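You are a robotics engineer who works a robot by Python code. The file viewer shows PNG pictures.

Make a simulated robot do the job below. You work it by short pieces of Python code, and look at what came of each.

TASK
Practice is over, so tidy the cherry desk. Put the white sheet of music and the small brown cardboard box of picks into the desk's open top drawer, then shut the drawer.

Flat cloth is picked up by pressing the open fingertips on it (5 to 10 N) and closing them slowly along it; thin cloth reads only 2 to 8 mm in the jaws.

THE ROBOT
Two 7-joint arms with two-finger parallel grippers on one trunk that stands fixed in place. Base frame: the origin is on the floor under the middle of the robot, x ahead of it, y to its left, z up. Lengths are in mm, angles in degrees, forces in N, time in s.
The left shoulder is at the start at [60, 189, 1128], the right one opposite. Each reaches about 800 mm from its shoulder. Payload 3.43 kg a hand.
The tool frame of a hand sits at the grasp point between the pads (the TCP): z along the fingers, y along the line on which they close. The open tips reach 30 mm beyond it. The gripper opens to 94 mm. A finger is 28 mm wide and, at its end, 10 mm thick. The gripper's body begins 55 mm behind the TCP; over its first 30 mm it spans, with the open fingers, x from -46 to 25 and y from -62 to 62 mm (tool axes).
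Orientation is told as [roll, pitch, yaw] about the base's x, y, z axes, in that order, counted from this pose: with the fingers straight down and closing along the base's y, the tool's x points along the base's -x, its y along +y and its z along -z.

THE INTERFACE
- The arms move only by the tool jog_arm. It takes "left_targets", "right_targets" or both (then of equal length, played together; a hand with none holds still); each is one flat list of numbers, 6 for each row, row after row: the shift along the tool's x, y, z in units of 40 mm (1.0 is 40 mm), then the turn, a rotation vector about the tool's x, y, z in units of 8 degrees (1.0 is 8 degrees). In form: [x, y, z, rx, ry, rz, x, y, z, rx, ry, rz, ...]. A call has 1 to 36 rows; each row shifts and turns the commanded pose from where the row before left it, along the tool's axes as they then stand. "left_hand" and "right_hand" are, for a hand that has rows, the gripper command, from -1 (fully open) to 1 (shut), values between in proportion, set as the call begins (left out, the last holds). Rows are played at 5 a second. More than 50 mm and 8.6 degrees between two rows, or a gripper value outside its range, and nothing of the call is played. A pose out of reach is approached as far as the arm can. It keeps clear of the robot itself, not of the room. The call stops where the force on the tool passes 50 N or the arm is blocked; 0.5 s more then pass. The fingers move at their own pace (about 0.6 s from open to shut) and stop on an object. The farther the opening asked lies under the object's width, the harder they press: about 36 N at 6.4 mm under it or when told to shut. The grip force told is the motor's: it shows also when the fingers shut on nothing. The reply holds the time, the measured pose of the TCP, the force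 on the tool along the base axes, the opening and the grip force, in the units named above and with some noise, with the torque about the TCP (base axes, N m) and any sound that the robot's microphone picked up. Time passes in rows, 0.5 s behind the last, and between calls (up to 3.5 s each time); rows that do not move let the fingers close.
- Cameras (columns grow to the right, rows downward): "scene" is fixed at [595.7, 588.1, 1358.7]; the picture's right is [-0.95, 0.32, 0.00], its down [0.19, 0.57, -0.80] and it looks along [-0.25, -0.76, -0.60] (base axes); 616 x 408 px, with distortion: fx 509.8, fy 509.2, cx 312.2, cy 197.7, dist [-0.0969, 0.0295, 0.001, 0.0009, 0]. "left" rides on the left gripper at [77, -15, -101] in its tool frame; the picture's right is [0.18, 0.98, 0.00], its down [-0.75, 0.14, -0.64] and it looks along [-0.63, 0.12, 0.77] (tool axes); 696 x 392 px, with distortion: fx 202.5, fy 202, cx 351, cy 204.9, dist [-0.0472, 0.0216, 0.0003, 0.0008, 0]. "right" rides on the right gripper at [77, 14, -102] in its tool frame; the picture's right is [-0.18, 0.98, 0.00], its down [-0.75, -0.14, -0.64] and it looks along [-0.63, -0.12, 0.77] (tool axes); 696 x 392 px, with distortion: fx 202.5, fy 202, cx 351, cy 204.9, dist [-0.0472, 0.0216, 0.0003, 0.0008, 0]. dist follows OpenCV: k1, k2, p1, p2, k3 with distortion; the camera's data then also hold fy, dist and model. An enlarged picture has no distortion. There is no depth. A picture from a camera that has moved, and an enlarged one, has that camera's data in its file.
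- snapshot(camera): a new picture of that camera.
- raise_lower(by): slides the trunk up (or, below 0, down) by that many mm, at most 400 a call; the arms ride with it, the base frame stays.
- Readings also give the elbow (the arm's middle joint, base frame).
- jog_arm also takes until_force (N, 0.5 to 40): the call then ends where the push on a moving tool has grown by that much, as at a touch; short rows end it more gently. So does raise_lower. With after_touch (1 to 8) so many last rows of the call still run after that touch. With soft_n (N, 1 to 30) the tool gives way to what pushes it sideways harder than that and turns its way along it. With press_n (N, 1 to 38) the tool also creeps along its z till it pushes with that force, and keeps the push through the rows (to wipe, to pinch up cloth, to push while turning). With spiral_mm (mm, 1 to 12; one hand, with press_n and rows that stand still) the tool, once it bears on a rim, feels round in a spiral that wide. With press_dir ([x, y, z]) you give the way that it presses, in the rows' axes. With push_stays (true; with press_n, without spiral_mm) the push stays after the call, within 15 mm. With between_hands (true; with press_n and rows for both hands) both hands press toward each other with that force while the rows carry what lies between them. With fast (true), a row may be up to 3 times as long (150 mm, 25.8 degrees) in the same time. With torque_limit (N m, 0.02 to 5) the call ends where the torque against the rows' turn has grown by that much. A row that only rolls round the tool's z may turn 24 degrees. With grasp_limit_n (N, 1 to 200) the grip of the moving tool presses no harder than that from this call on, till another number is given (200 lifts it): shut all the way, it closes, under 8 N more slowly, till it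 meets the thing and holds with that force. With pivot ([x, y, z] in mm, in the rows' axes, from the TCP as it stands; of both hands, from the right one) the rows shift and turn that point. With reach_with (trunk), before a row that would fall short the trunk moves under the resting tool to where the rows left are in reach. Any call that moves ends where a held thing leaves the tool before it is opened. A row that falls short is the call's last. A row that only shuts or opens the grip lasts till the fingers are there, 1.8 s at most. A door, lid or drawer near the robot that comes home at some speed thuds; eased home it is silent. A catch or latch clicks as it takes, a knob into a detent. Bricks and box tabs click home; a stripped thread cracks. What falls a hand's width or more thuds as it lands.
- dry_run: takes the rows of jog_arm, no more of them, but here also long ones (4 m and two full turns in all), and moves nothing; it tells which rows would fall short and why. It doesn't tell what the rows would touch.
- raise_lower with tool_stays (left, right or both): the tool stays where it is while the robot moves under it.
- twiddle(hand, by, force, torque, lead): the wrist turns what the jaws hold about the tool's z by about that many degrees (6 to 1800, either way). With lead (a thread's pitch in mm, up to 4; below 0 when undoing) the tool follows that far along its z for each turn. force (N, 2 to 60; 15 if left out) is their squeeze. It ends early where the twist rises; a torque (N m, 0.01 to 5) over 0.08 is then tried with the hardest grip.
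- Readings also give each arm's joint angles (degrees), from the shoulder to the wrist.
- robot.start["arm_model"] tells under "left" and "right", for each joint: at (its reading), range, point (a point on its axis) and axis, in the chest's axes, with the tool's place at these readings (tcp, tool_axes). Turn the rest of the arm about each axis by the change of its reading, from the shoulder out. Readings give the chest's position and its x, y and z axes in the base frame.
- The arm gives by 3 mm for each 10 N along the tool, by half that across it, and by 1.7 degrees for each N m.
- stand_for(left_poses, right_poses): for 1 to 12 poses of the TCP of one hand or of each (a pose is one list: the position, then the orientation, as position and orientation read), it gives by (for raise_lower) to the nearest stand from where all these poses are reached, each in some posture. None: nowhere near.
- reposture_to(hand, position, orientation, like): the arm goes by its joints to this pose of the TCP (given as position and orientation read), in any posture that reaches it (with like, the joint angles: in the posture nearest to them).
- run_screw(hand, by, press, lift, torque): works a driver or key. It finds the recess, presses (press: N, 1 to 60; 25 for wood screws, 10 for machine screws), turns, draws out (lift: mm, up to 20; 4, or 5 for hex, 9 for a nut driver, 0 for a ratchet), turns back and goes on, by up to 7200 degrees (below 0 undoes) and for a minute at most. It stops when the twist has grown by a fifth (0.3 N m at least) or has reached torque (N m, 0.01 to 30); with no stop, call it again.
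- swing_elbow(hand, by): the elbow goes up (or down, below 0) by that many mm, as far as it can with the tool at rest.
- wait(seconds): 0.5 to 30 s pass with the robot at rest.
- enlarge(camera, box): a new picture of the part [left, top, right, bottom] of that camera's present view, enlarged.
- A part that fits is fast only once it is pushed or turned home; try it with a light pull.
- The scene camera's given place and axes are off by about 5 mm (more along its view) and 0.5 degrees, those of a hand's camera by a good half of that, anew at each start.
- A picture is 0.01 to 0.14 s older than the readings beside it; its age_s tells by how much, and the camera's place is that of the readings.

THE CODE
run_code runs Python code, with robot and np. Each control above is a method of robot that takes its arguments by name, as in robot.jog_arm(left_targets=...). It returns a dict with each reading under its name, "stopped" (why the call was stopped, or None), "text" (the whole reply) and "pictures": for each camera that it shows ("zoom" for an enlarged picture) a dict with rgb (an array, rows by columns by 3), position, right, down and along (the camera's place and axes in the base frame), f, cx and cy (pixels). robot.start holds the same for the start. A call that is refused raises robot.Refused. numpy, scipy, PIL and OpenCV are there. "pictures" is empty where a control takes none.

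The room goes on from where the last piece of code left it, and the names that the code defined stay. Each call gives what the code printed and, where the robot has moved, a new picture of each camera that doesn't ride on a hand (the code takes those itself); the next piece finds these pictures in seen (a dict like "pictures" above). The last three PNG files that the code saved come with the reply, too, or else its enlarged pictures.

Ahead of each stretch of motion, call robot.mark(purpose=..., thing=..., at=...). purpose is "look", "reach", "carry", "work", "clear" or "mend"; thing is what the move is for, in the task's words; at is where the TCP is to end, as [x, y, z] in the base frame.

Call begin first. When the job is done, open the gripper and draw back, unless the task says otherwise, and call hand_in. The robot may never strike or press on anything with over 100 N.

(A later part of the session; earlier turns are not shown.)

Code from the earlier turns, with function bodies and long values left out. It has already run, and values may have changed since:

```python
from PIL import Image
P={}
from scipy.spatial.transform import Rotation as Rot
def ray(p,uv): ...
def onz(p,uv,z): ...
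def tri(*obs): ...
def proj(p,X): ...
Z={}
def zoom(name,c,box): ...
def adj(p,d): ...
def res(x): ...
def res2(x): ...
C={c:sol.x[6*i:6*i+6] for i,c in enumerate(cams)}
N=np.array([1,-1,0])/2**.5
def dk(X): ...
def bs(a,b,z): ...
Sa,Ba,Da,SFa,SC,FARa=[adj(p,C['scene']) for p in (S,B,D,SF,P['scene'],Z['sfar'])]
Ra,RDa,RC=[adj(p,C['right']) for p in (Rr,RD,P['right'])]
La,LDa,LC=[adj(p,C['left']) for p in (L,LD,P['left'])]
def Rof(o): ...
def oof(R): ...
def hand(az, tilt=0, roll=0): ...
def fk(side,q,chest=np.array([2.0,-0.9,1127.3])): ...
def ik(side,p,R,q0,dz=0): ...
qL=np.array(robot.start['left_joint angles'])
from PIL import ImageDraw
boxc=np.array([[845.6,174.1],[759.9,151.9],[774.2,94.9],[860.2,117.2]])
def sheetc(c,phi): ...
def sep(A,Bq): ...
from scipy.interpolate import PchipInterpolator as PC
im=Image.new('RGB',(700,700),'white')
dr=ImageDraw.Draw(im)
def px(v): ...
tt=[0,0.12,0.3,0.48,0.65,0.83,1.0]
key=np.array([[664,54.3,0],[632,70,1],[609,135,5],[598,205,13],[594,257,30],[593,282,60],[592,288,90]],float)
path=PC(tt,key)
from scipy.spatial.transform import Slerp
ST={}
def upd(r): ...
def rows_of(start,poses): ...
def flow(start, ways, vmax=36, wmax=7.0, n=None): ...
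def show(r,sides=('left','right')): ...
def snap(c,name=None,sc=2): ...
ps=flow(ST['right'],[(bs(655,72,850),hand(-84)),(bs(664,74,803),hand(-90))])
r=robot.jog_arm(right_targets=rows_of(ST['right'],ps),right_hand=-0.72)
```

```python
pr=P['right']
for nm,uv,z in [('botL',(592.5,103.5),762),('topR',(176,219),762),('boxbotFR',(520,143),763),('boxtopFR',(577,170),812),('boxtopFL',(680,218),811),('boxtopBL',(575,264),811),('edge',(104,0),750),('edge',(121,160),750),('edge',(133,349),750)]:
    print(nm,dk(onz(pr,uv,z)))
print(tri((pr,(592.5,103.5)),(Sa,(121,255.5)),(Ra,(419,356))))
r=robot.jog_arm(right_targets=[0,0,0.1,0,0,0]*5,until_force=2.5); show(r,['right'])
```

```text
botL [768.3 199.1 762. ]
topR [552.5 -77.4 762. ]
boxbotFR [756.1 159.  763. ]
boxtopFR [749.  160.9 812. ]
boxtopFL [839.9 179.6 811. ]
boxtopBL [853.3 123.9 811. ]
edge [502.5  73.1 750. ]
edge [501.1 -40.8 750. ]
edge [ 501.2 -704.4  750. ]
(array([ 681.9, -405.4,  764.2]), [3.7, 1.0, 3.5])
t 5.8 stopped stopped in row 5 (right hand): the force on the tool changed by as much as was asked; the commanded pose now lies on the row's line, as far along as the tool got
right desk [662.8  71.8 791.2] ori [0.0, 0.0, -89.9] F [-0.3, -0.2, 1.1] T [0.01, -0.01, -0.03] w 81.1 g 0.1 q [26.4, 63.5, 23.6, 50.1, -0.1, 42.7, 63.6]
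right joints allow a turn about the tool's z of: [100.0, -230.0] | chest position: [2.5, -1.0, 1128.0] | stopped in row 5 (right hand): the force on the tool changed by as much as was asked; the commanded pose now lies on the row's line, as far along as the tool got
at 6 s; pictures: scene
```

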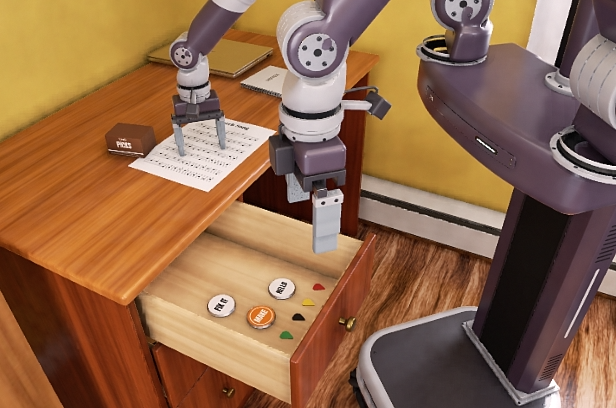

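```python
off=dk(ST['right'][0])[:2]-key[0,:2]; z0=ST['right'][0][2]
def slidepose(t):
    k=path(t);ph=np.radians(k[2]);o=np.array([[np.cos(ph),-np.sin(ph)],[np.sin(ph),np.cos(ph)]])@off
    return bs(k[0]+o[0],k[1]+o[1],z0),hand(-90+k[2])
robot.mark(purpose='work',thing='white sheet of music',at=[float(v) for v in slidepose(1)[0]])
ts=[0,0,0.008,0.025,0.05,0.08,0.11,0.135,0.15]
r=robot.jog_arm(right_targets=rows_of(slidepose(0),[slidepose(t) for t in ts]),press_n=4,push_stays=True); show(r,['right'])
print(dk(slidepose(0.15)[0]))
snap('right');zoom('z1','scene',[70,70,330,245])
```

```text
t 8.0 stopped None
right desk [625.9  96.2 789.4] ori [0.1, 0.0, -88.8] F [0.0, -0.5, 2.9] T [-0.05, 0.02, -0.05] w 81.1 g 0.1 q [22.5, 57.1, 28.6, 57.1, 0.0, 37.2, 66.3]
right joints allow a turn about the tool's z of: [100.0, -230.0] | chest position: [2.3, -0.8, 1128.1]
[625.4  94.6 791.2]
z1 (411, 616, 3) 1162.8 571.9 300.3
at 8 s; pictures: scene, right.png, z1.png
```

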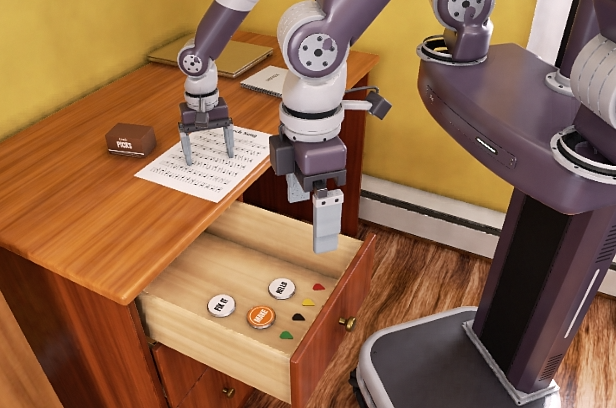

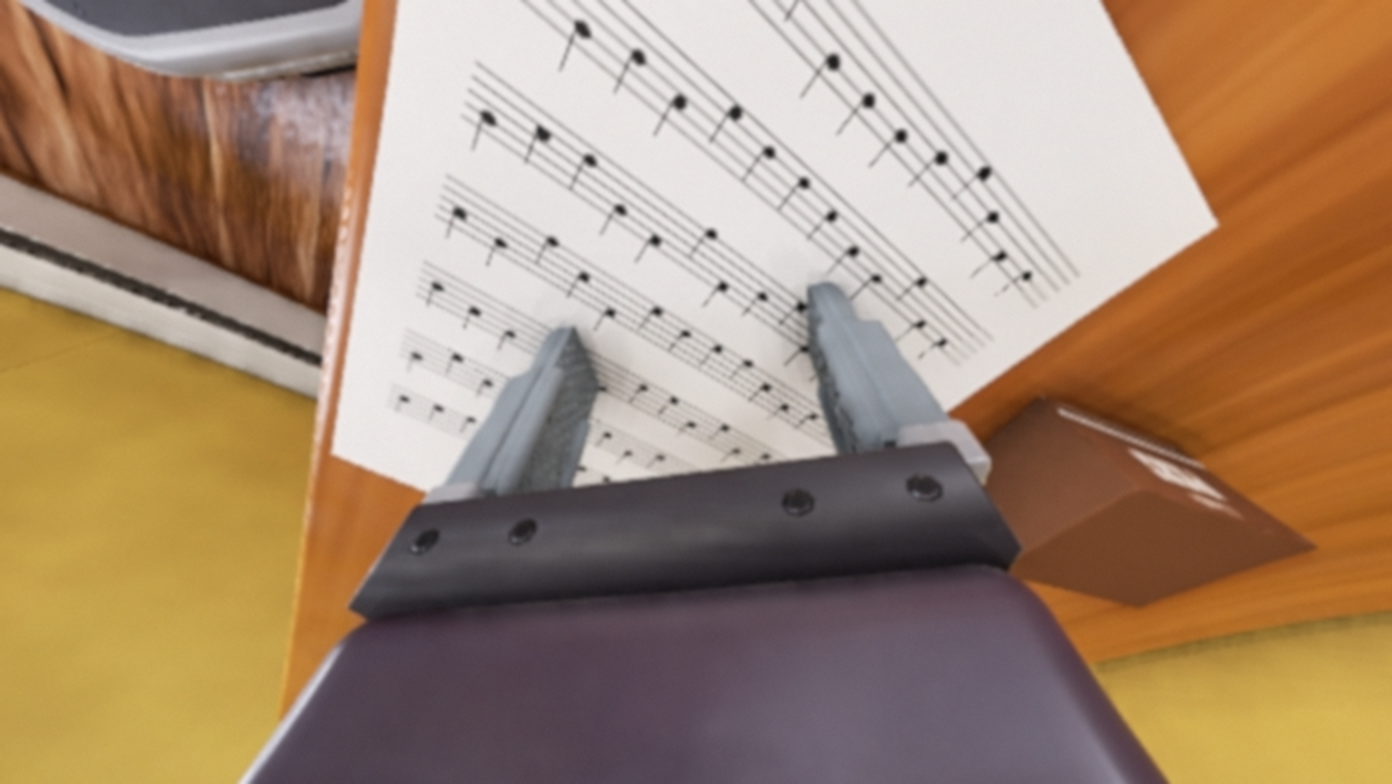

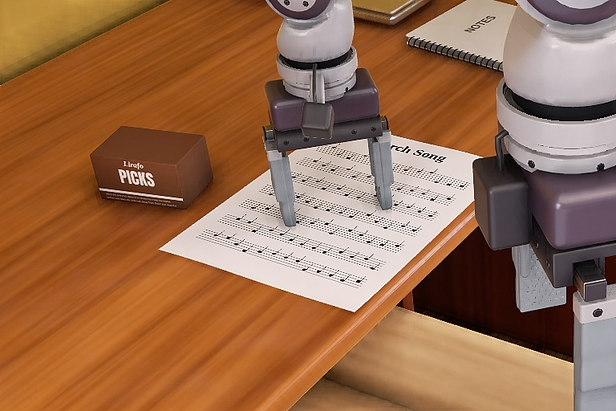

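```python
m=28
w=np.minimum(np.minimum(np.arange(1,m+1),np.arange(m,0,-1))/3,1); ts=0.15+0.85*np.cumsum(w)/w.sum()
rw=rows_of(slidepose(0.15),[slidepose(min(t,1)) for t in ts])
a=np.array(rw).reshape(-1,6);print(np.linalg.norm(a[:,:3],axis=1).max()*40,np.abs(a[:,5]).max()*8)
d=robot.dry_run(right_targets=rw)['text'];print(d)
if 'every row' in d:
    r=robot.jog_arm(right_targets=rw,press_n=4,push_stays=True); show(r,['right'])
    print(dk(slidepose(1)[0]))
    snap('right');snap('left');zoom('z1','scene',[40,90,330,290])
```

```text
14.149123924254361 5.8921192180415245
every row is in reach
t 14.0 stopped None
right desk [574.4 289.7 790.6] ori [0.1, -0.1, 0.0] F [0.2, 0.2, 2.8] T [-0.06, 0.02, -0.05] w 81.0 g 0.1 q [1.3, 75.5, 13.8, 38.4, 0.0, 52.2, -1.4]
right joints allow a turn about the tool's z of: [170.0, -170.0] | chest position: [3.2, 0.4, 1126.8]
[574.5 286.8 791.2]
z1 (411, 616, 3) 1013.0 569.7 221.7
at 14 s; pictures: scene, right.png, left.png, z1.png
```

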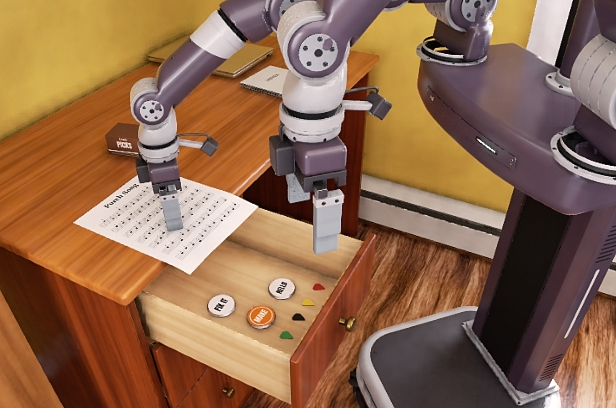

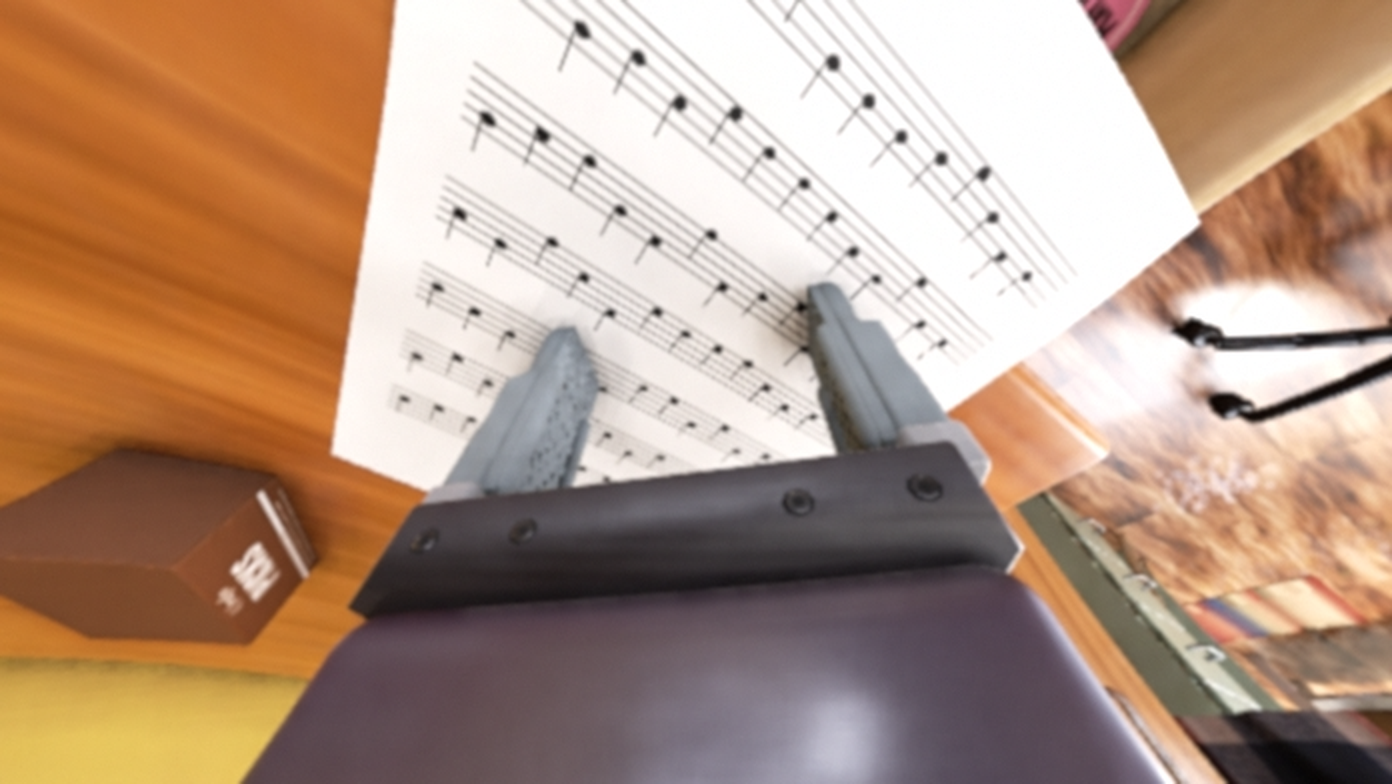

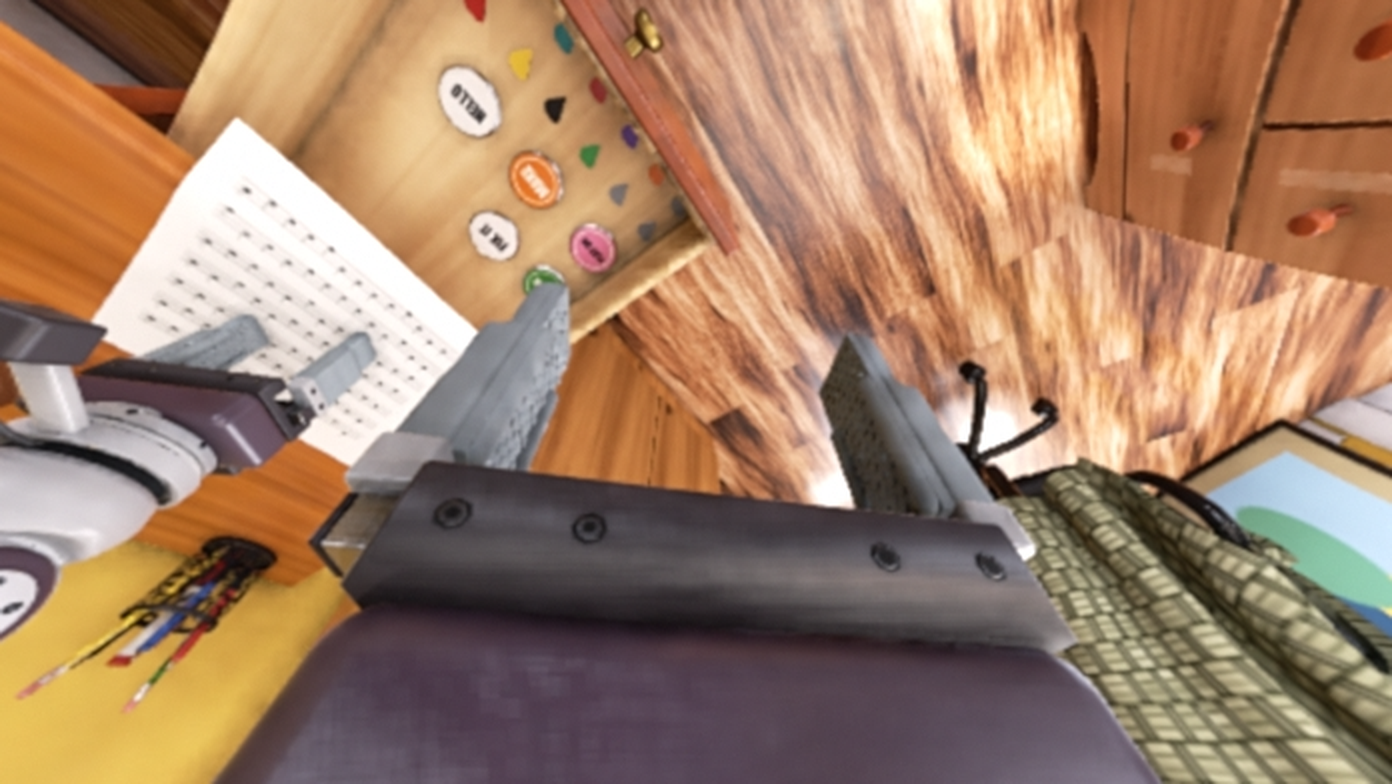

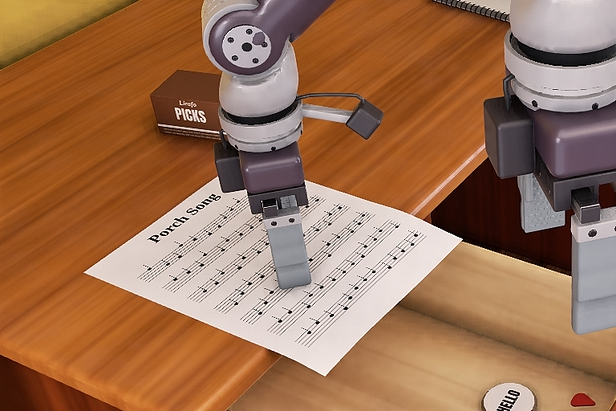

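```python
z1=adj(Z['z1'],C['scene']); pl=adj(P['left'],C['left']); pr=P['right']; pr2=pr
x,e=tri((z1,(462,239)),(pl,(118.5,59)));print('near right corner',dk(x),e)
x,e=tri((z1,(325,376)),(pr,(599,112)));print('near left corner',dk(x),e)
print('far left',dk(onz(z1,(83,273),761.5)),'far right',dk(onz(pr,(166,227),761.5)))
for nm,uv,z in [('botBR',(61,224),760),('botFR',(138,238),760),('botFL',(158,280),760),('topFR',(87,284),810),('topFL',(123,322),810),('topBL',(44,318),810)]:
    print(nm,dk(onz(pr,uv,z)))
print('desk edge',dk(onz(pr,(554,227),748)),dk(onz(pr,(510,180),748)))
print('scene box',[dk(onz(z1,uv,z)) for uv,z in [((150,96),810),((178,70),810),((159,131),760)]])
# dry runs for the next move
preL=(bs(385,293,785),hand(-45,76,90))
for rl in (90,-90):
    wl=[(bs(300,360,900),hand(-25,42,rl*0.55)),(bs(385,293,785),hand(-45,76,rl))]
    pL=flow(ST['left'],wl); print(len(pL),robot.dry_run(left_targets=rows_of(ST['left'],pL))['text'])
    q=qL
    for p,R in pL[::2]:
        q,e=ik('left',p,R,q); J=fk('left',q)[2]; print(dk(p),q,round(e,1),'wrist',J[5],'elbow',J[3])
```

```text
near right corner [447.1 178.8 754. ] [0.1, 0.1]
near left corner [450.1 394.  757.2] [1.1, 1.1]
far left [729.4 390.4 761.5] far right [723.6 176.4 761.5]
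botBR [773.8  97.6 760. ]
botFR [761.1 153.1 760. ]
botFL [846.6 173.8 760. ]
topFR [756.  155.4 810. ]
topFL [840.5 174.8 810. ]
topBL [852.6 119.7 810. ]
desk edge [514.4 506.5 748. ] [509.8 409.8 748. ]
scene box [array([846.1, 173.7, 810. ]), array([862. , 114.7, 810. ]), array([854. , 168.4, 760. ])]
24 every row is in reach
[224.1 403.3 983.2] [-9.4 20.  21.3 99.  -0.7 38.8  8.1] 0.0 wrist [ 439.8  125.8 1188.1] elbow [ 242.6  158.3 1373.6]
[232.3 400.1 976. ] [-11.4  17.9  23.6 101.9  -4.4  30.2   3.8] 0.0 wrist [ 422.2  115.6 1179.4] elbow [ 236.1  153.  1375.2]
[243.2 395.  965.2] [-13.5  15.9  27.  104.8 -10.8  19.    0.7] 0.0 wrist [ 401.2  106.4 1164. ] elbow [ 231.7  147.2 1373.6]
[255.2 388.6 952.4] [-15.3  11.1  37.3 102.7 -24.6   9.    4.8] 0.0 wrist [ 381.7  100.4 1143.7] elbow [ 226.   143.  1363.4]
[268.1 381.  937.9] [-16.6  -2.7  64.   87.6 -37.5   4.5   7.3] 0.0 wrist [ 364.9   97.6 1119.2] elbow [ 202.   146.1 1332.4]
[281.7 372.3 922. ] [-17.3  -0.1  65.7  89.1   1.6  -8.9 -42.5] 0.0 wrist [ 352.    97.5 1091.4] elbow [ 211.2  141.3 1320.8]
[295.8 362.9 905.1] [-17.4   3.3  68.7  87.8 -10.9 -20.1 -41.8] 0.0 wrist [ 343.8   99.5 1061.3] elbow [ 222.8  137.4 1302.8]
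[310.7 352.3 886.6] [-18.5   7.1  74.2  83.2 -11.1 -32.4 -51.9] 0.0 wrist [ 332.9   97.1 1024.3] elbow [ 232.3  130.8 1275.5]
[327.4 339.8 864.9] [-19.9  14.1  79.   76.  -11.6 -44.8 -61.7] 0.0 wrist [324.7  92.7 980.4] elbow [ 243.7  122.  1239.1]
[345.5 325.6 840.3] [-20.9  24.5  81.3  66.3 -14.2 -55.4 -70.6] 0.0 wrist [322.8  88.  933. ] elbow [ 255.5  113.7 1195.9]
[364.8 309.9 813.5] [-21.6  37.8  80.3  55.2 -18.4 -63.5 -78.9] 0.0 wrist [327.6  82.5 883.8] elbow [ 265.8  107.  1148.2]
[381.6 295.9 789.8] [-22.   50.3  76.6  45.7 -22.9 -68.2 -85.5] 0.0 wrist [336.5  76.9 842.7] elbow [ 271.9  102.9 1106.4]
16 left hand would fall short: row 14, 15, 16 (row 14: joint 3, 6 at its end (1 is at the shoulder); short by 4.0 mm and 1.0 degrees; another posture of the arm reaches the last pose; with reach_with the robot looks for a place from which the rows are in reach)
[226.1 402.2 981.1] [-8.9 19.9 21.6 99.2  1.5 37.7  8.9] 0.0 wrist [ 438.9  128.8 1186. ] elbow [ 242.9  159.6 1373.1]
[243.8 393.8 963.6] [ -9.3  17.2  26.7 102.6  12.6  23.3   4.9] 0.0 wrist [ 415.7  129.8 1164.2] elbow [ 239.4  158.9 1370.1]
[265.8 381.9 940.1] [-11.1   2.   57.2  88.8  39.9  12.2 -13.1] 0.0 wrist [ 386.4  124.4 1127.5] elbow [ 216.6  157.7 1338.2]
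[288.2 368.  914.3] [-14.6 -16.2  95.   64.7  79.3   7.3 -41.7] 0.0 wrist [ 357.1  110.9 1080.6] elbow [ 174.3  158.5 1277.2]
[310.9 352.2 886.4] [ -16.8   -6.5   95.    64.8  151.6   20.5 -105.4] 0.0 wrist [ 341.9  103.2 1029.3] elbow [ 195.7  147.4 1255.1]
[334.8 334.4 855.4] [-16.9   8.1  95.   57.2 150.5  37.  -97.8] 0.0 wrist [340.9 103.2 973. ] elbow [ 221.9  139.3 1215.6]
[359.5 314.7 821.5] [-18.6  27.   93.1  45.  151.9  51.8 -91.3] 0.0 wrist [339.9  94.4 907.3] elbow [ 242.2  127.2 1159.8]
[380.7 296.8 791.2] [-21.6  44.1  95.   22.4 152.6  55.  -82.5] 10.0 wrist [346.1  75.4 854.2] elbow [ 235.4  119.1 1099.5]
at 14 s; pictures: scene
```

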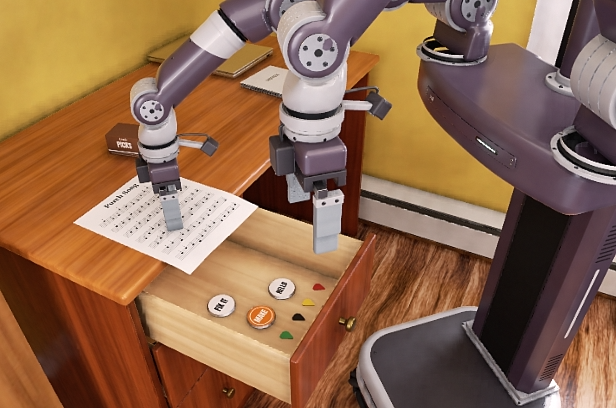

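```python
Rbox=hand(-31.3,35); boxTCP=bs(808,135.5,799)-7*np.array([np.cos(np.radians(-31.3)),np.sin(np.radians(-31.3)),0])
preB=boxTCP-70*Rbox[:,2]
print(dk(boxTCP),dk(preB))
pR=flow(ST['right'],[(bs(577,287,822),hand(-1,3)),(bs(650,215,870),hand(-15,20)),(preB,Rbox)])
rw=rows_of(ST['right'],pR); d=robot.dry_run(right_targets=rw)['text'];print(len(pR),d)
print(robot.stand_for(right_poses=[list(map(float,boxTCP))+list(map(float,oof(Rbox)))])['text'])
if 'every row' in d:
    robot.mark(purpose='reach',thing='small brown cardboard box of picks',at=[float(v) for v in preB])
    r=robot.jog_arm(right_targets=rw,right_hand=-1); show(r,['right'])
    snap('right');zoom('z1','scene',[40,90,330,290])
```

```text
[801.2 133.8 799. ] [762.2 124.3 856.3]
11 every row is in reach
by: -100.0
t 16.5 stopped None
right desk [762.5 120.9 855.5] ori [-0.2, -34.9, -31.3] F [0.0, 0.9, -0.2] T [0.03, 0.03, -0.02] w 93.7 g 0.1 q [23.6, 54.5, 33.7, 46.7, -23.6, 11.3, 29.5]
right joints allow a turn about the tool's z of: [150.0, -230.0] | chest position: [2.7, -0.2, 1128.2]
z1 (411, 616, 3) 1013.0 569.7 221.7
at 17 s; pictures: scene, right.png, z1.png
```

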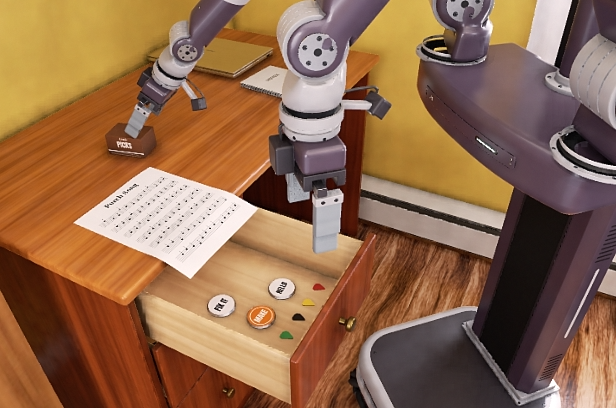

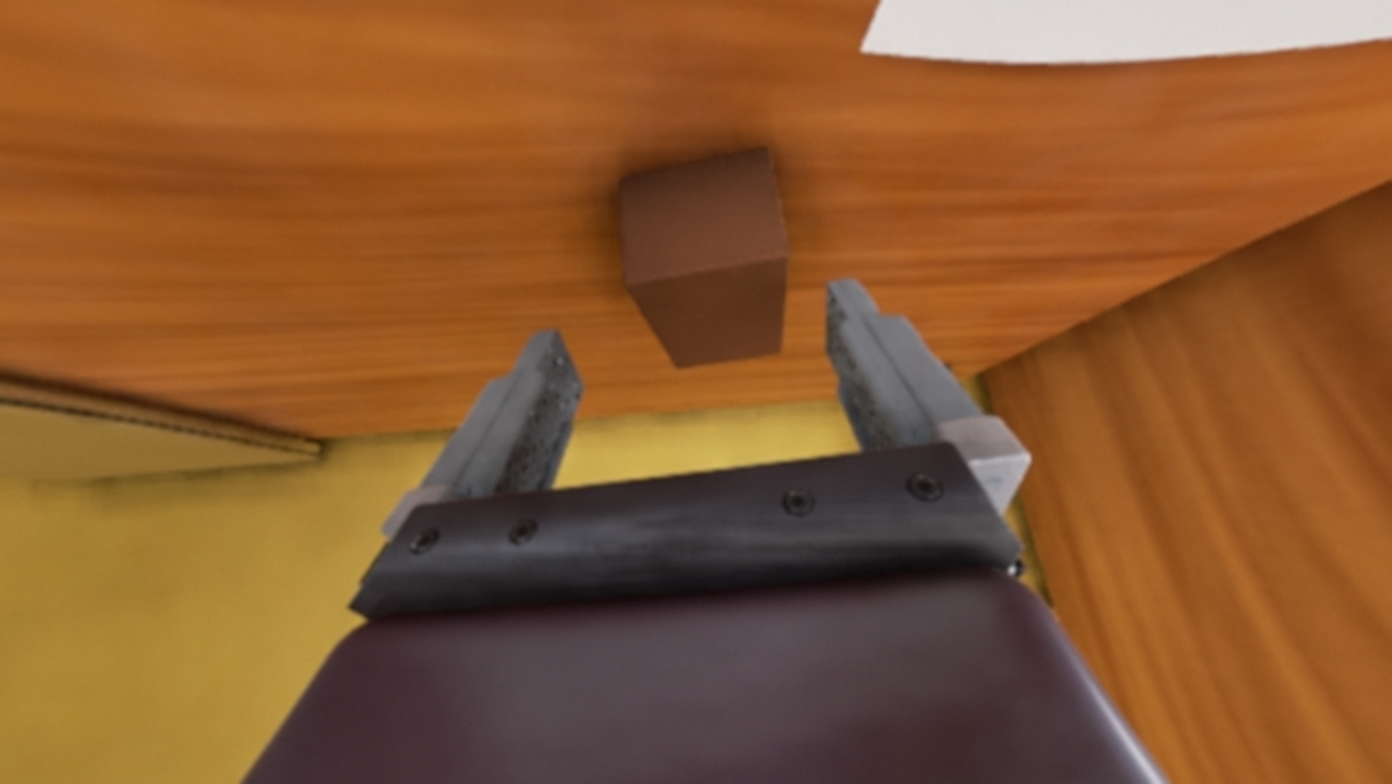

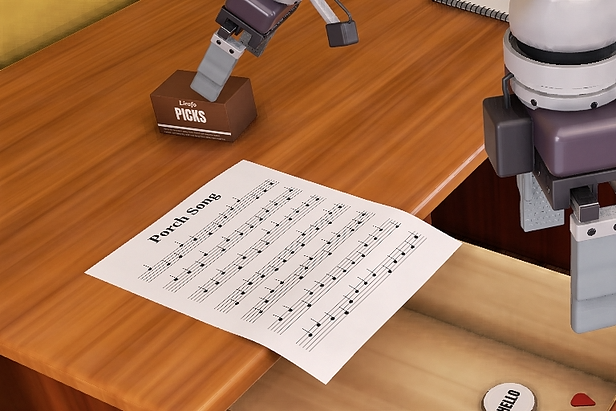

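```python
prB=P['right']
Rp=hand(-45,77,90)
preL=bs(392,287,778)
qg,e=ik('left',preL,Rp,np.array([-22,55,70,50,-22,-68,-86.]));print(qg,e)
q0=np.array(r['left_joint angles'])
m=20
w=np.minimum(np.minimum(np.arange(1,m+1),np.arange(m,0,-1))/3,1); xs=np.cumsum(w)/w.sum()
pL=[]
for x in xs:
    p,R,J=fk('left',q0+(qg-q0)*x); pL.append((p,R)); print(dk(p),'z-axis',R[:,2],'wrist',dk(J[5]),(q0+(qg-q0)*x)[4:6])
rw=rows_of(ST['left'],pL);a=np.array(rw).reshape(-1,6);print(np.linalg.norm(a[:,:3],axis=1).max()*40,np.linalg.norm(a[:,3:],axis=1).max()*8)
print(robot.dry_run(left_targets=rw)['text'])
```

```text
[-23.5  57.9  69.1  46.9 -22.1 -71.3 -87.6] 0.000281764473544818
[229.5 406.3 980.5] z-axis [ 0. -0. -1.] wrist [ 225.3  402.2 1185.4] [-0.4 38.3]
[242.8 413.1 967.7] z-axis [ 0.1 -0.  -1. ] wrist [ 231.1  401.8 1172.1] [-1.2 34.2]
[262.5 421.6 949. ] z-axis [ 0.2 -0.  -1. ] wrist [ 238.9  400.5 1151.6] [-2.5 28. ]
[281.7 428.  931. ] z-axis [ 0.2 -0.  -1. ] wrist [ 245.7  398.2 1130.6] [-3.7 21.8]
[300.4 432.3 913.6] z-axis [ 0.3 -0.  -1. ] wrist [ 251.3  395.2 1109.1] [-4.9 15.6]
[318.2 434.3 897. ] z-axis [ 0.4 -0.1 -0.9] wrist [ 255.7  391.2 1087.4] [-6.1  9.4]
[335.  434.1 881.2] z-axis [ 0.4 -0.1 -0.9] wrist [ 258.9  386.5 1065.5] [-7.4  3.2]
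[350.7 431.6 866.3] z-axis [ 0.5 -0.1 -0.9] wrist [ 260.8  381.  1043.5] [-8.6 -3. ]
[364.9 426.9 852.4] z-axis [ 0.5 -0.2 -0.8] wrist [ 261.4  374.8 1021.5] [-9.8 -9.2]
[377.6 420.  839.4] z-axis [ 0.6 -0.2 -0.8] wrist [260.6 367.9 999.6] [-11.1 -15.4]
[388.4 411.  827.6] z-axis [ 0.6 -0.3 -0.7] wrist [258.5 360.4 977.9] [-12.3 -21.7]
[397.2 400.  816.9] z-axis [ 0.7 -0.3 -0.7] wrist [254.9 352.4 956.5] [-13.5 -27.9]
[403.9 387.3 807.4] z-axis [ 0.7 -0.4 -0.6] wrist [250.  343.9 935.6] [-14.7 -34.1]
[408.3 373.1 799.1] z-axis [ 0.7 -0.4 -0.6] wrist [243.7 335.  915.1] [-16.  -40.3]
[410.2 357.5 792.1] z-axis [ 0.7 -0.5 -0.5] wrist [236.  325.8 895.3] [-17.2 -46.5]
[409.6 340.8 786.5] z-axis [ 0.7 -0.5 -0.4] wrist [227.  316.3 876.2] [-18.4 -52.7]
[406.4 323.3 782.2] z-axis [ 0.7 -0.6 -0.4] wrist [216.6 306.6 858. ] [-19.7 -58.9]
[400.5 305.3 779.4] z-axis [ 0.7 -0.6 -0.3] wrist [205.  296.8 840.6] [-20.9 -65.1]
[395.1 293.1 778.3] z-axis [ 0.7 -0.7 -0.2] wrist [196.6 290.3 829.5] [-21.7 -69.2]
[392. 287. 778.] z-axis [ 0.7 -0.7 -0.2] wrist [192.3 287.  824.1] [-22.1 -71.3]
28.457661323469775 8.553232849355096
every row is in reach
at 17 s; pictures: scene
```

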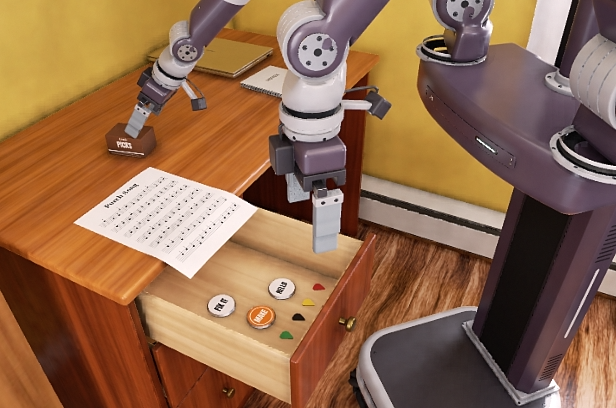

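```python
m=21
w=np.minimum(np.minimum(np.arange(1,m+1),np.arange(m,0,-1))/3,1); xs=np.cumsum(w)/w.sum()
pL=[]
for x in xs:
    p,R,J=fk('left',q0+(qg-q0)*x); lin=ST['left'][0]+(preL-ST['left'][0])*x
    k=0.5*x
    pL.append((p*(1-k)+lin*k,R))
rw=rows_of(ST['left'],pL)
d=robot.dry_run(left_targets=rw)['text'];print(d)
if 'every row' in d:
    robot.mark(purpose='reach',thing='white sheet of music',at=[float(v) for v in bs(461,287,772)])
    r=robot.jog_arm(left_targets=rw); show(r,['left'])
    snap('left');zoom('z1','scene',[60,130,380,350])
```

```text
every row is in reach
t 21.7 stopped None
left desk [391.5 286.2 777.4] ori [77.0, -0.2, -135.0] F [0.1, -1.4, 0.5] T [-0.01, -0.01, 0.01] w 94.0 g 0.1 q [-23.7, 48.1, 83.8, 36.6, -22.7, -66.3, -85.3]
left joints allow a turn about the tool's z of: [90.0, -260.0] | chest position: [2.6, -0.9, 1108.3]
z1 (411, 616, 3) 922.6 481.7 126.1
at 22 s; pictures: scene, left.png, z1.png
```

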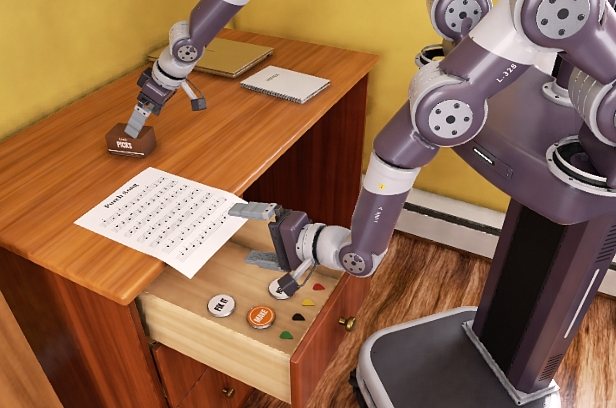

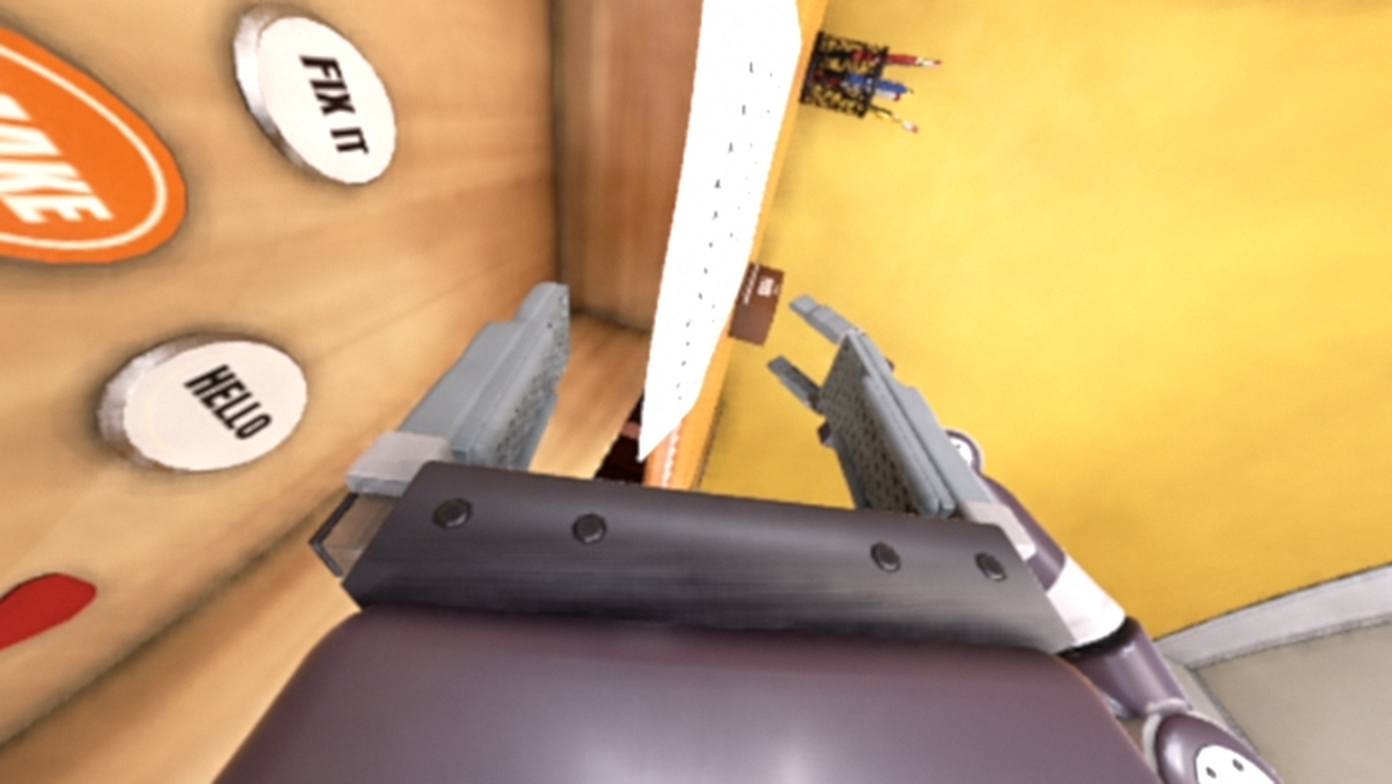

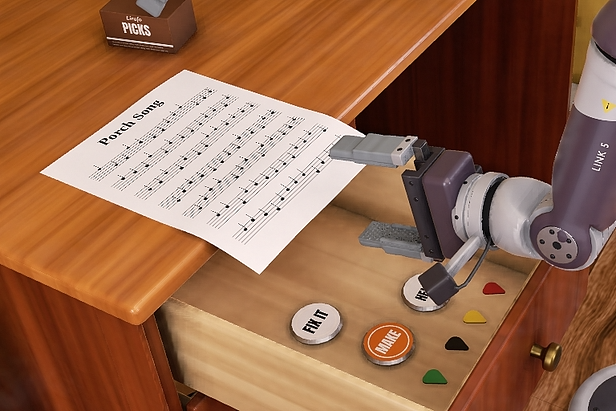

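```python
show(r,['right'])
pl=P['left']; z1=adj(Z['z1'],C['scene']); pl0=pl
print('cam',dk(pl['position']))
print('back corner',dk(onz(pl,(282,155),594)),'back wall',dk(onz(pl,(276,60),594)),dk(onz(pl,(276,5),594)))
print('right wall floor',dk(onz(pl,(150,255),594)),dk(onz(pl,(5,362),594)))
for nm,uv,v2 in [('hello',(109,202),(LDa,(345,98))),('fixit',(163,49),(LDa,(370,230)))]:
    x,e=tri((pl,uv),v2);print(nm,dk(x),e,dk(onz(pl,uv,599)))
def ona(p,uv,a):
    o,d=ray(p,uv); return dk(o+d*(a-o@N)/(d@N))
print('sheet edge',[ona(pl,uv,450) for uv in [(320,230),(332,130),(345,40),(351,2)]])
print('sheet crest',[ona(pl,uv,515) for uv in [(347,203),(375,130),(400,22)]])
zoom('z2','left',[230,0,470,260])
```

```text
t 21.7 stopped None
right desk [762.8 121.2 855.4] ori [-0.3, -34.9, -31.2] F [0.3, 0.3, -0.6] T [-0.02, 0.01, 0.02] w 93.7 g 0.1 q [23.5, 53.3, 29.1, 52.5, -24.2, 11.2, 30.1]
left joints allow a turn about the tool's z of: [90.0, -260.0] | chest position: [2.6, -0.9, 1108.3]
cam [289.7 360.8 786.5]
back corner [646.2 147.1 594. ] back wall [634.  315.6 594. ] [639.4 378.3 594. ]
right wall floor [369.1 157.9 594. ] [287.3 155.5 594. ]
hello [378.6 217.6 579. ] [2.8, 2.8] [367.3 231.9 599. ]
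fixit [483.3 317.  559.8] [4.0, 4.0] [451.8 327.4 599. ]
sheet edge [array([450. , 179.7, 746.1]), array([450. , 300.5, 744.8]), array([450. , 360. , 745.3]), array([450. , 377.8, 745.9])]
sheet crest [array([515. , 178.7, 763.8]), array([515. , 288.8, 775.7]), array([515. , 379.8, 772.7])]
z2 (390, 696, 3) 295.2 349.9 307.5
at 22 s; pictures: z2.png
```

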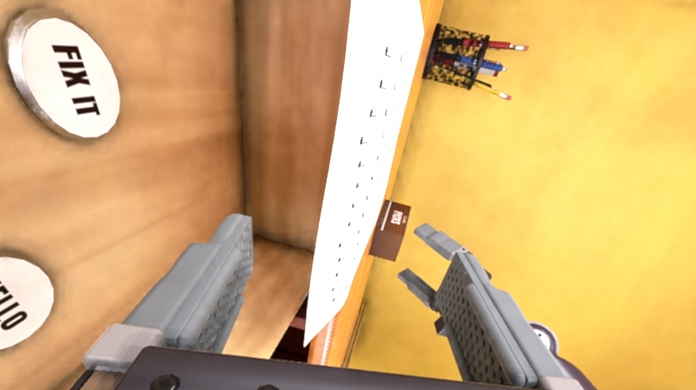

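```python
pinch=bs(461,287,772.5)
pL=flow(ST['left'],[(pinch,Rp)],vmax=16)
r=robot.jog_arm(left_targets=rows_of(ST['left'],pL)); show(r,['left'])
snap('left','left_a')
if r['stopped'] is None and np.linalg.norm(r['left_ft_force'])<4:
    r=robot.jog_arm(left_targets=[0]*6,left_hand=1); show(r,['left'])
snap('left');zoom('z1','scene',[60,130,380,350])
```

```text
t 23.6 stopped None
left desk [460.8 287.8 774.2] ori [76.8, 0.2, -135.0] F [0.3, 0.5, -0.2] T [0.0, 0.02, 0.01] w 94.0 g 0.0 q [-27.5, 59.7, 70.3, 28.7, -20.4, -56.7, -82.7]
left joints allow a turn about the tool's z of: [90.0, -260.0] | chest position: [2.7, -1.1, 1108.3]
t 24.5 stopped None
left desk [460.9 287.7 774.3] ori [77.0, -0.1, -135.0] F [-0.6, -0.8, 0.2] T [0.03, -0.03, 0.01] w 6.2 g 35.7 q [-27.5, 60.0, 70.2, 28.5, -20.5, -57.0, -82.5]
left joints allow a turn about the tool's z of: [90.0, -260.0] | chest position: [2.7, -1.1, 1108.3]
z1 (411, 616, 3) 922.6 481.7 126.1
at 25 s; pictures: scene, left_a.png, left.png, z1.png
```

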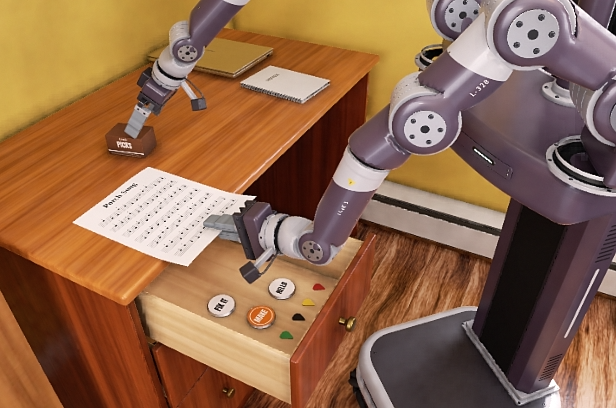

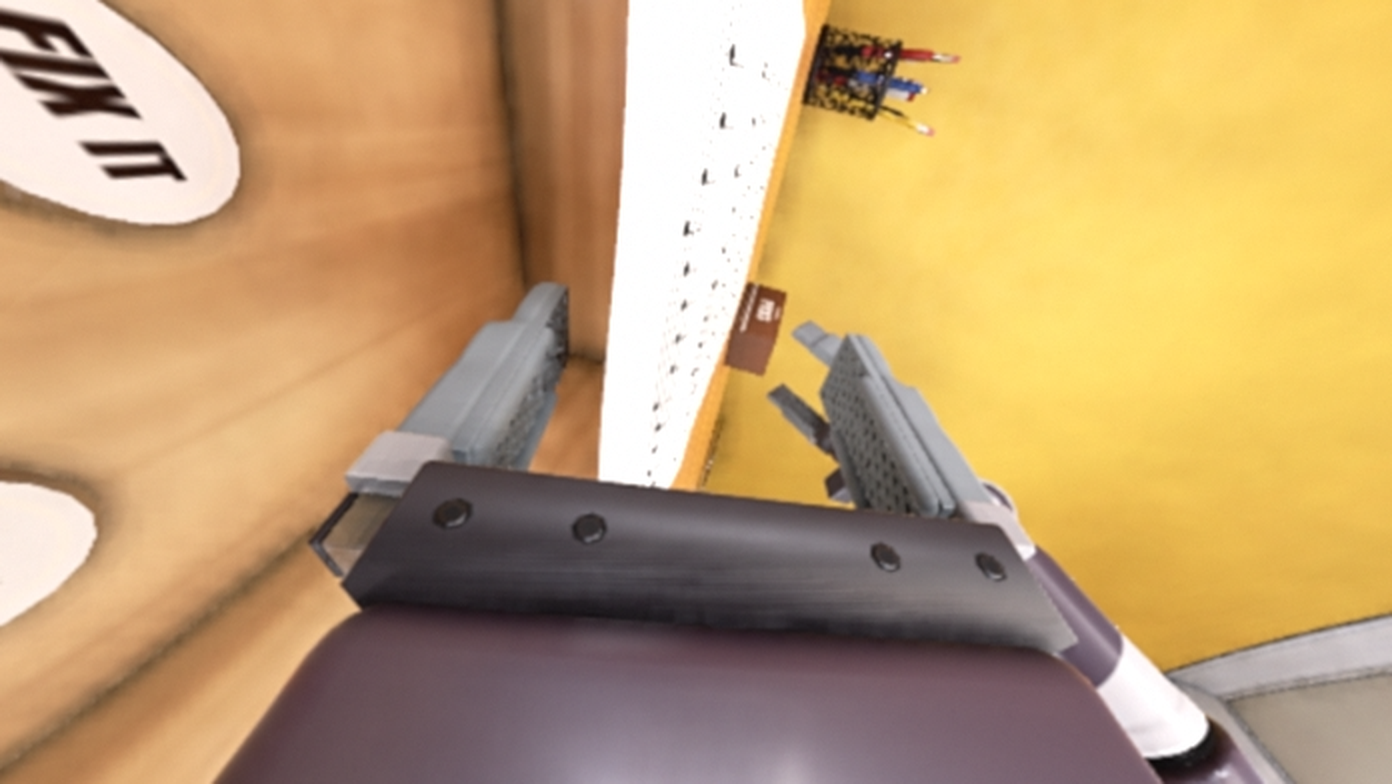

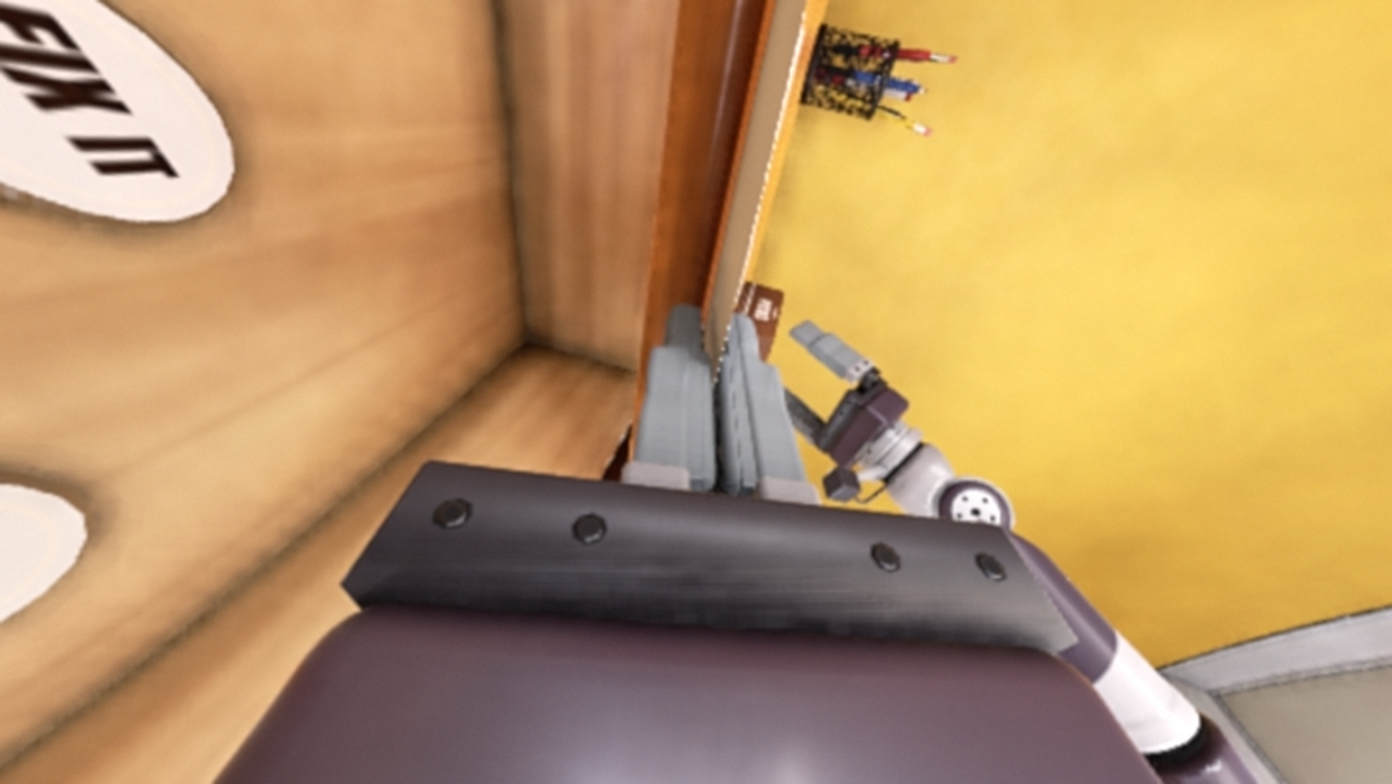

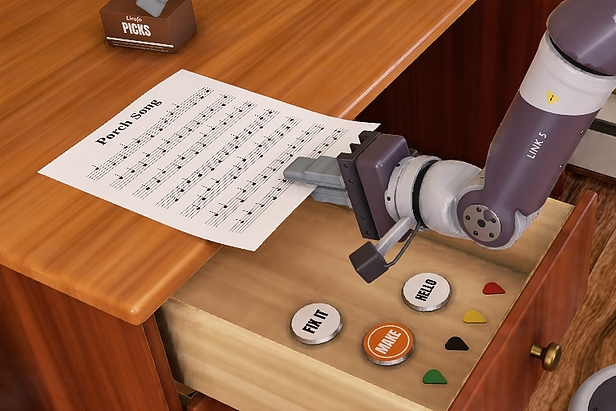

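```python
from scipy.optimize import minimize
def simulate(hp,c=62,mu=0.4,L=238,n=20,th0=None,zf=592,zdesk=762):
    h=L/n; out=[]; th=np.zeros(n) if th0 is None else th0.copy(); prev=None; Nn=np.zeros(n); K=300.
    def geo(th,b):
        return b[0]+np.cumsum(h*np.cos(th)), b[1]+np.cumsum(h*np.sin(th))
    def pen(x,z):
        pf=np.maximum(zf-z,0)
        dx=x-505; dt=zdesk-z; db=z-722
        ins=(dx>0)&(dt>0)&(db>0)
        m=np.where(ins,np.minimum(np.minimum(dx,dt),db),0)
        gx=np.where(ins&(m==dx),1.,0); gz=np.where(ins&(m==dt),-1.,np.where(ins&(m==db),1.,0))
        pb=np.maximum(x-645,0)*(z<715)
        return pf,m,gx,gz,pb
    for (a,z_,tilt) in hp:
        t0=-np.radians(90-tilt); b=(a+30*np.cos(t0),z_+30*np.sin(t0))
        def E(th):
            x,z=geo(th,b); d=np.diff(np.concatenate([[t0],th])); wgt=np.ones(n);wgt[0]=2
            e=0.5*c**3/h*np.sum(wgt*d*d); gd=c**3/h*wgt*d; g=gd-np.concatenate([gd[1:],[0]])
            ms=np.full(n,h);ms[-1]=h/2
            e+=np.sum(ms*z); fz=ms.copy(); fx=np.zeros(n)
            pf,m,gx,gz,pb=pen(x,z)
            e+=0.5*K*np.sum(pf**2+m**2+pb**2); fz+=-K*pf+K*m*gz; fx+=K*m*gx+K*pb
            if prev is not None:
                s=x-prev; q=np.sqrt(s*s+0.05**2); e+=mu*np.sum(Nn*q); fx+=mu*Nn*s/q
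            Fx=np.cumsum(fx[::-1])[::-1];Fz=np.cumsum(fz[::-1])[::-1]
            return e,g+h*(-np.sin(th)*Fx+np.cos(th)*Fz)
        for it in range(2):
            th=minimize(E,th,jac=True,method='L-BFGS-B',options=dict(maxiter=300,ftol=1e-14)).x
            x,z=geo(th,b); pf,m,gx,gz,pb=pen(x,z); Nn=K*(pf+m*(gz<0))
        prev=x; out.append((np.concatenate([[a,b[0]],x]),np.concatenate([[z_,b[1]],z]),th.copy()))
    return out
def hpath(keys,per=10):
    keys=np.array(keys,float); return PC(np.arange(len(keys)),keys)(np.linspace(0,len(keys)-1,per*(len(keys)-1)+1))
def draw(outs,name,every=3):
    im=Image.new('RGB',(560*len(outs),460),'white');dr=ImageDraw.Draw(im)
    for j,out in enumerate(outs):
        f=lambda a,z:(float(a-200+560*j),float(1020-z))
        dr.rectangle([f(505,760),f(755,722)],fill='orange');dr.line([f(243,730),f(243,592),f(645,592),f(645,715)],fill='brown',width=3)
        for i,(x,z,_) in enumerate(out):
            if i%every==0 or i==len(out)-1: dr.line([f(a,b) for a,b in zip(x,z)],fill=(int(255*i/len(out)),0,255-int(255*i/len(out))))
    im.save(name)
for c in (50,62,75):
    for tilt in (77,90,105):
        o=simulate([(300,1100,tilt)],c=c,th0=-np.ones(20)); print(c,tilt,'tip ahead/below',round(o[0][0][-1]-300),round(1100-o[0][1][-1]),'ang',np.degrees(o[0][2][-1]).round())
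keys=[(400,860,90),(410,800,90),(360,775,80),(325,760,65),(330,700,45),(350,640,27)]
outs=[simulate(hpath(keys),c=c,mu=mu,th0=-np.ones(20)*1.2) for c,mu in ((50,0.6),(62,0.4),(75,0.6))]
draw(outs,'sim.png')
```

```text
50 77 tip ahead/below 61 235 ang -90.0
50 90 tip ahead/below 66 225 ang -90.0
50 105 tip ahead/below 70 212 ang -90.0
62 77 tip ahead/below 76 230 ang -88.0
62 90 tip ahead/below 84 218 ang -88.0
62 105 tip ahead/below 90 204 ang -88.0
75 77 tip ahead/below 97 224 ang -85.0
75 90 tip ahead/below 108 210 ang -84.0
75 105 tip ahead/below 118 192 ang -82.0
at 25 s; pictures: sim.png
```

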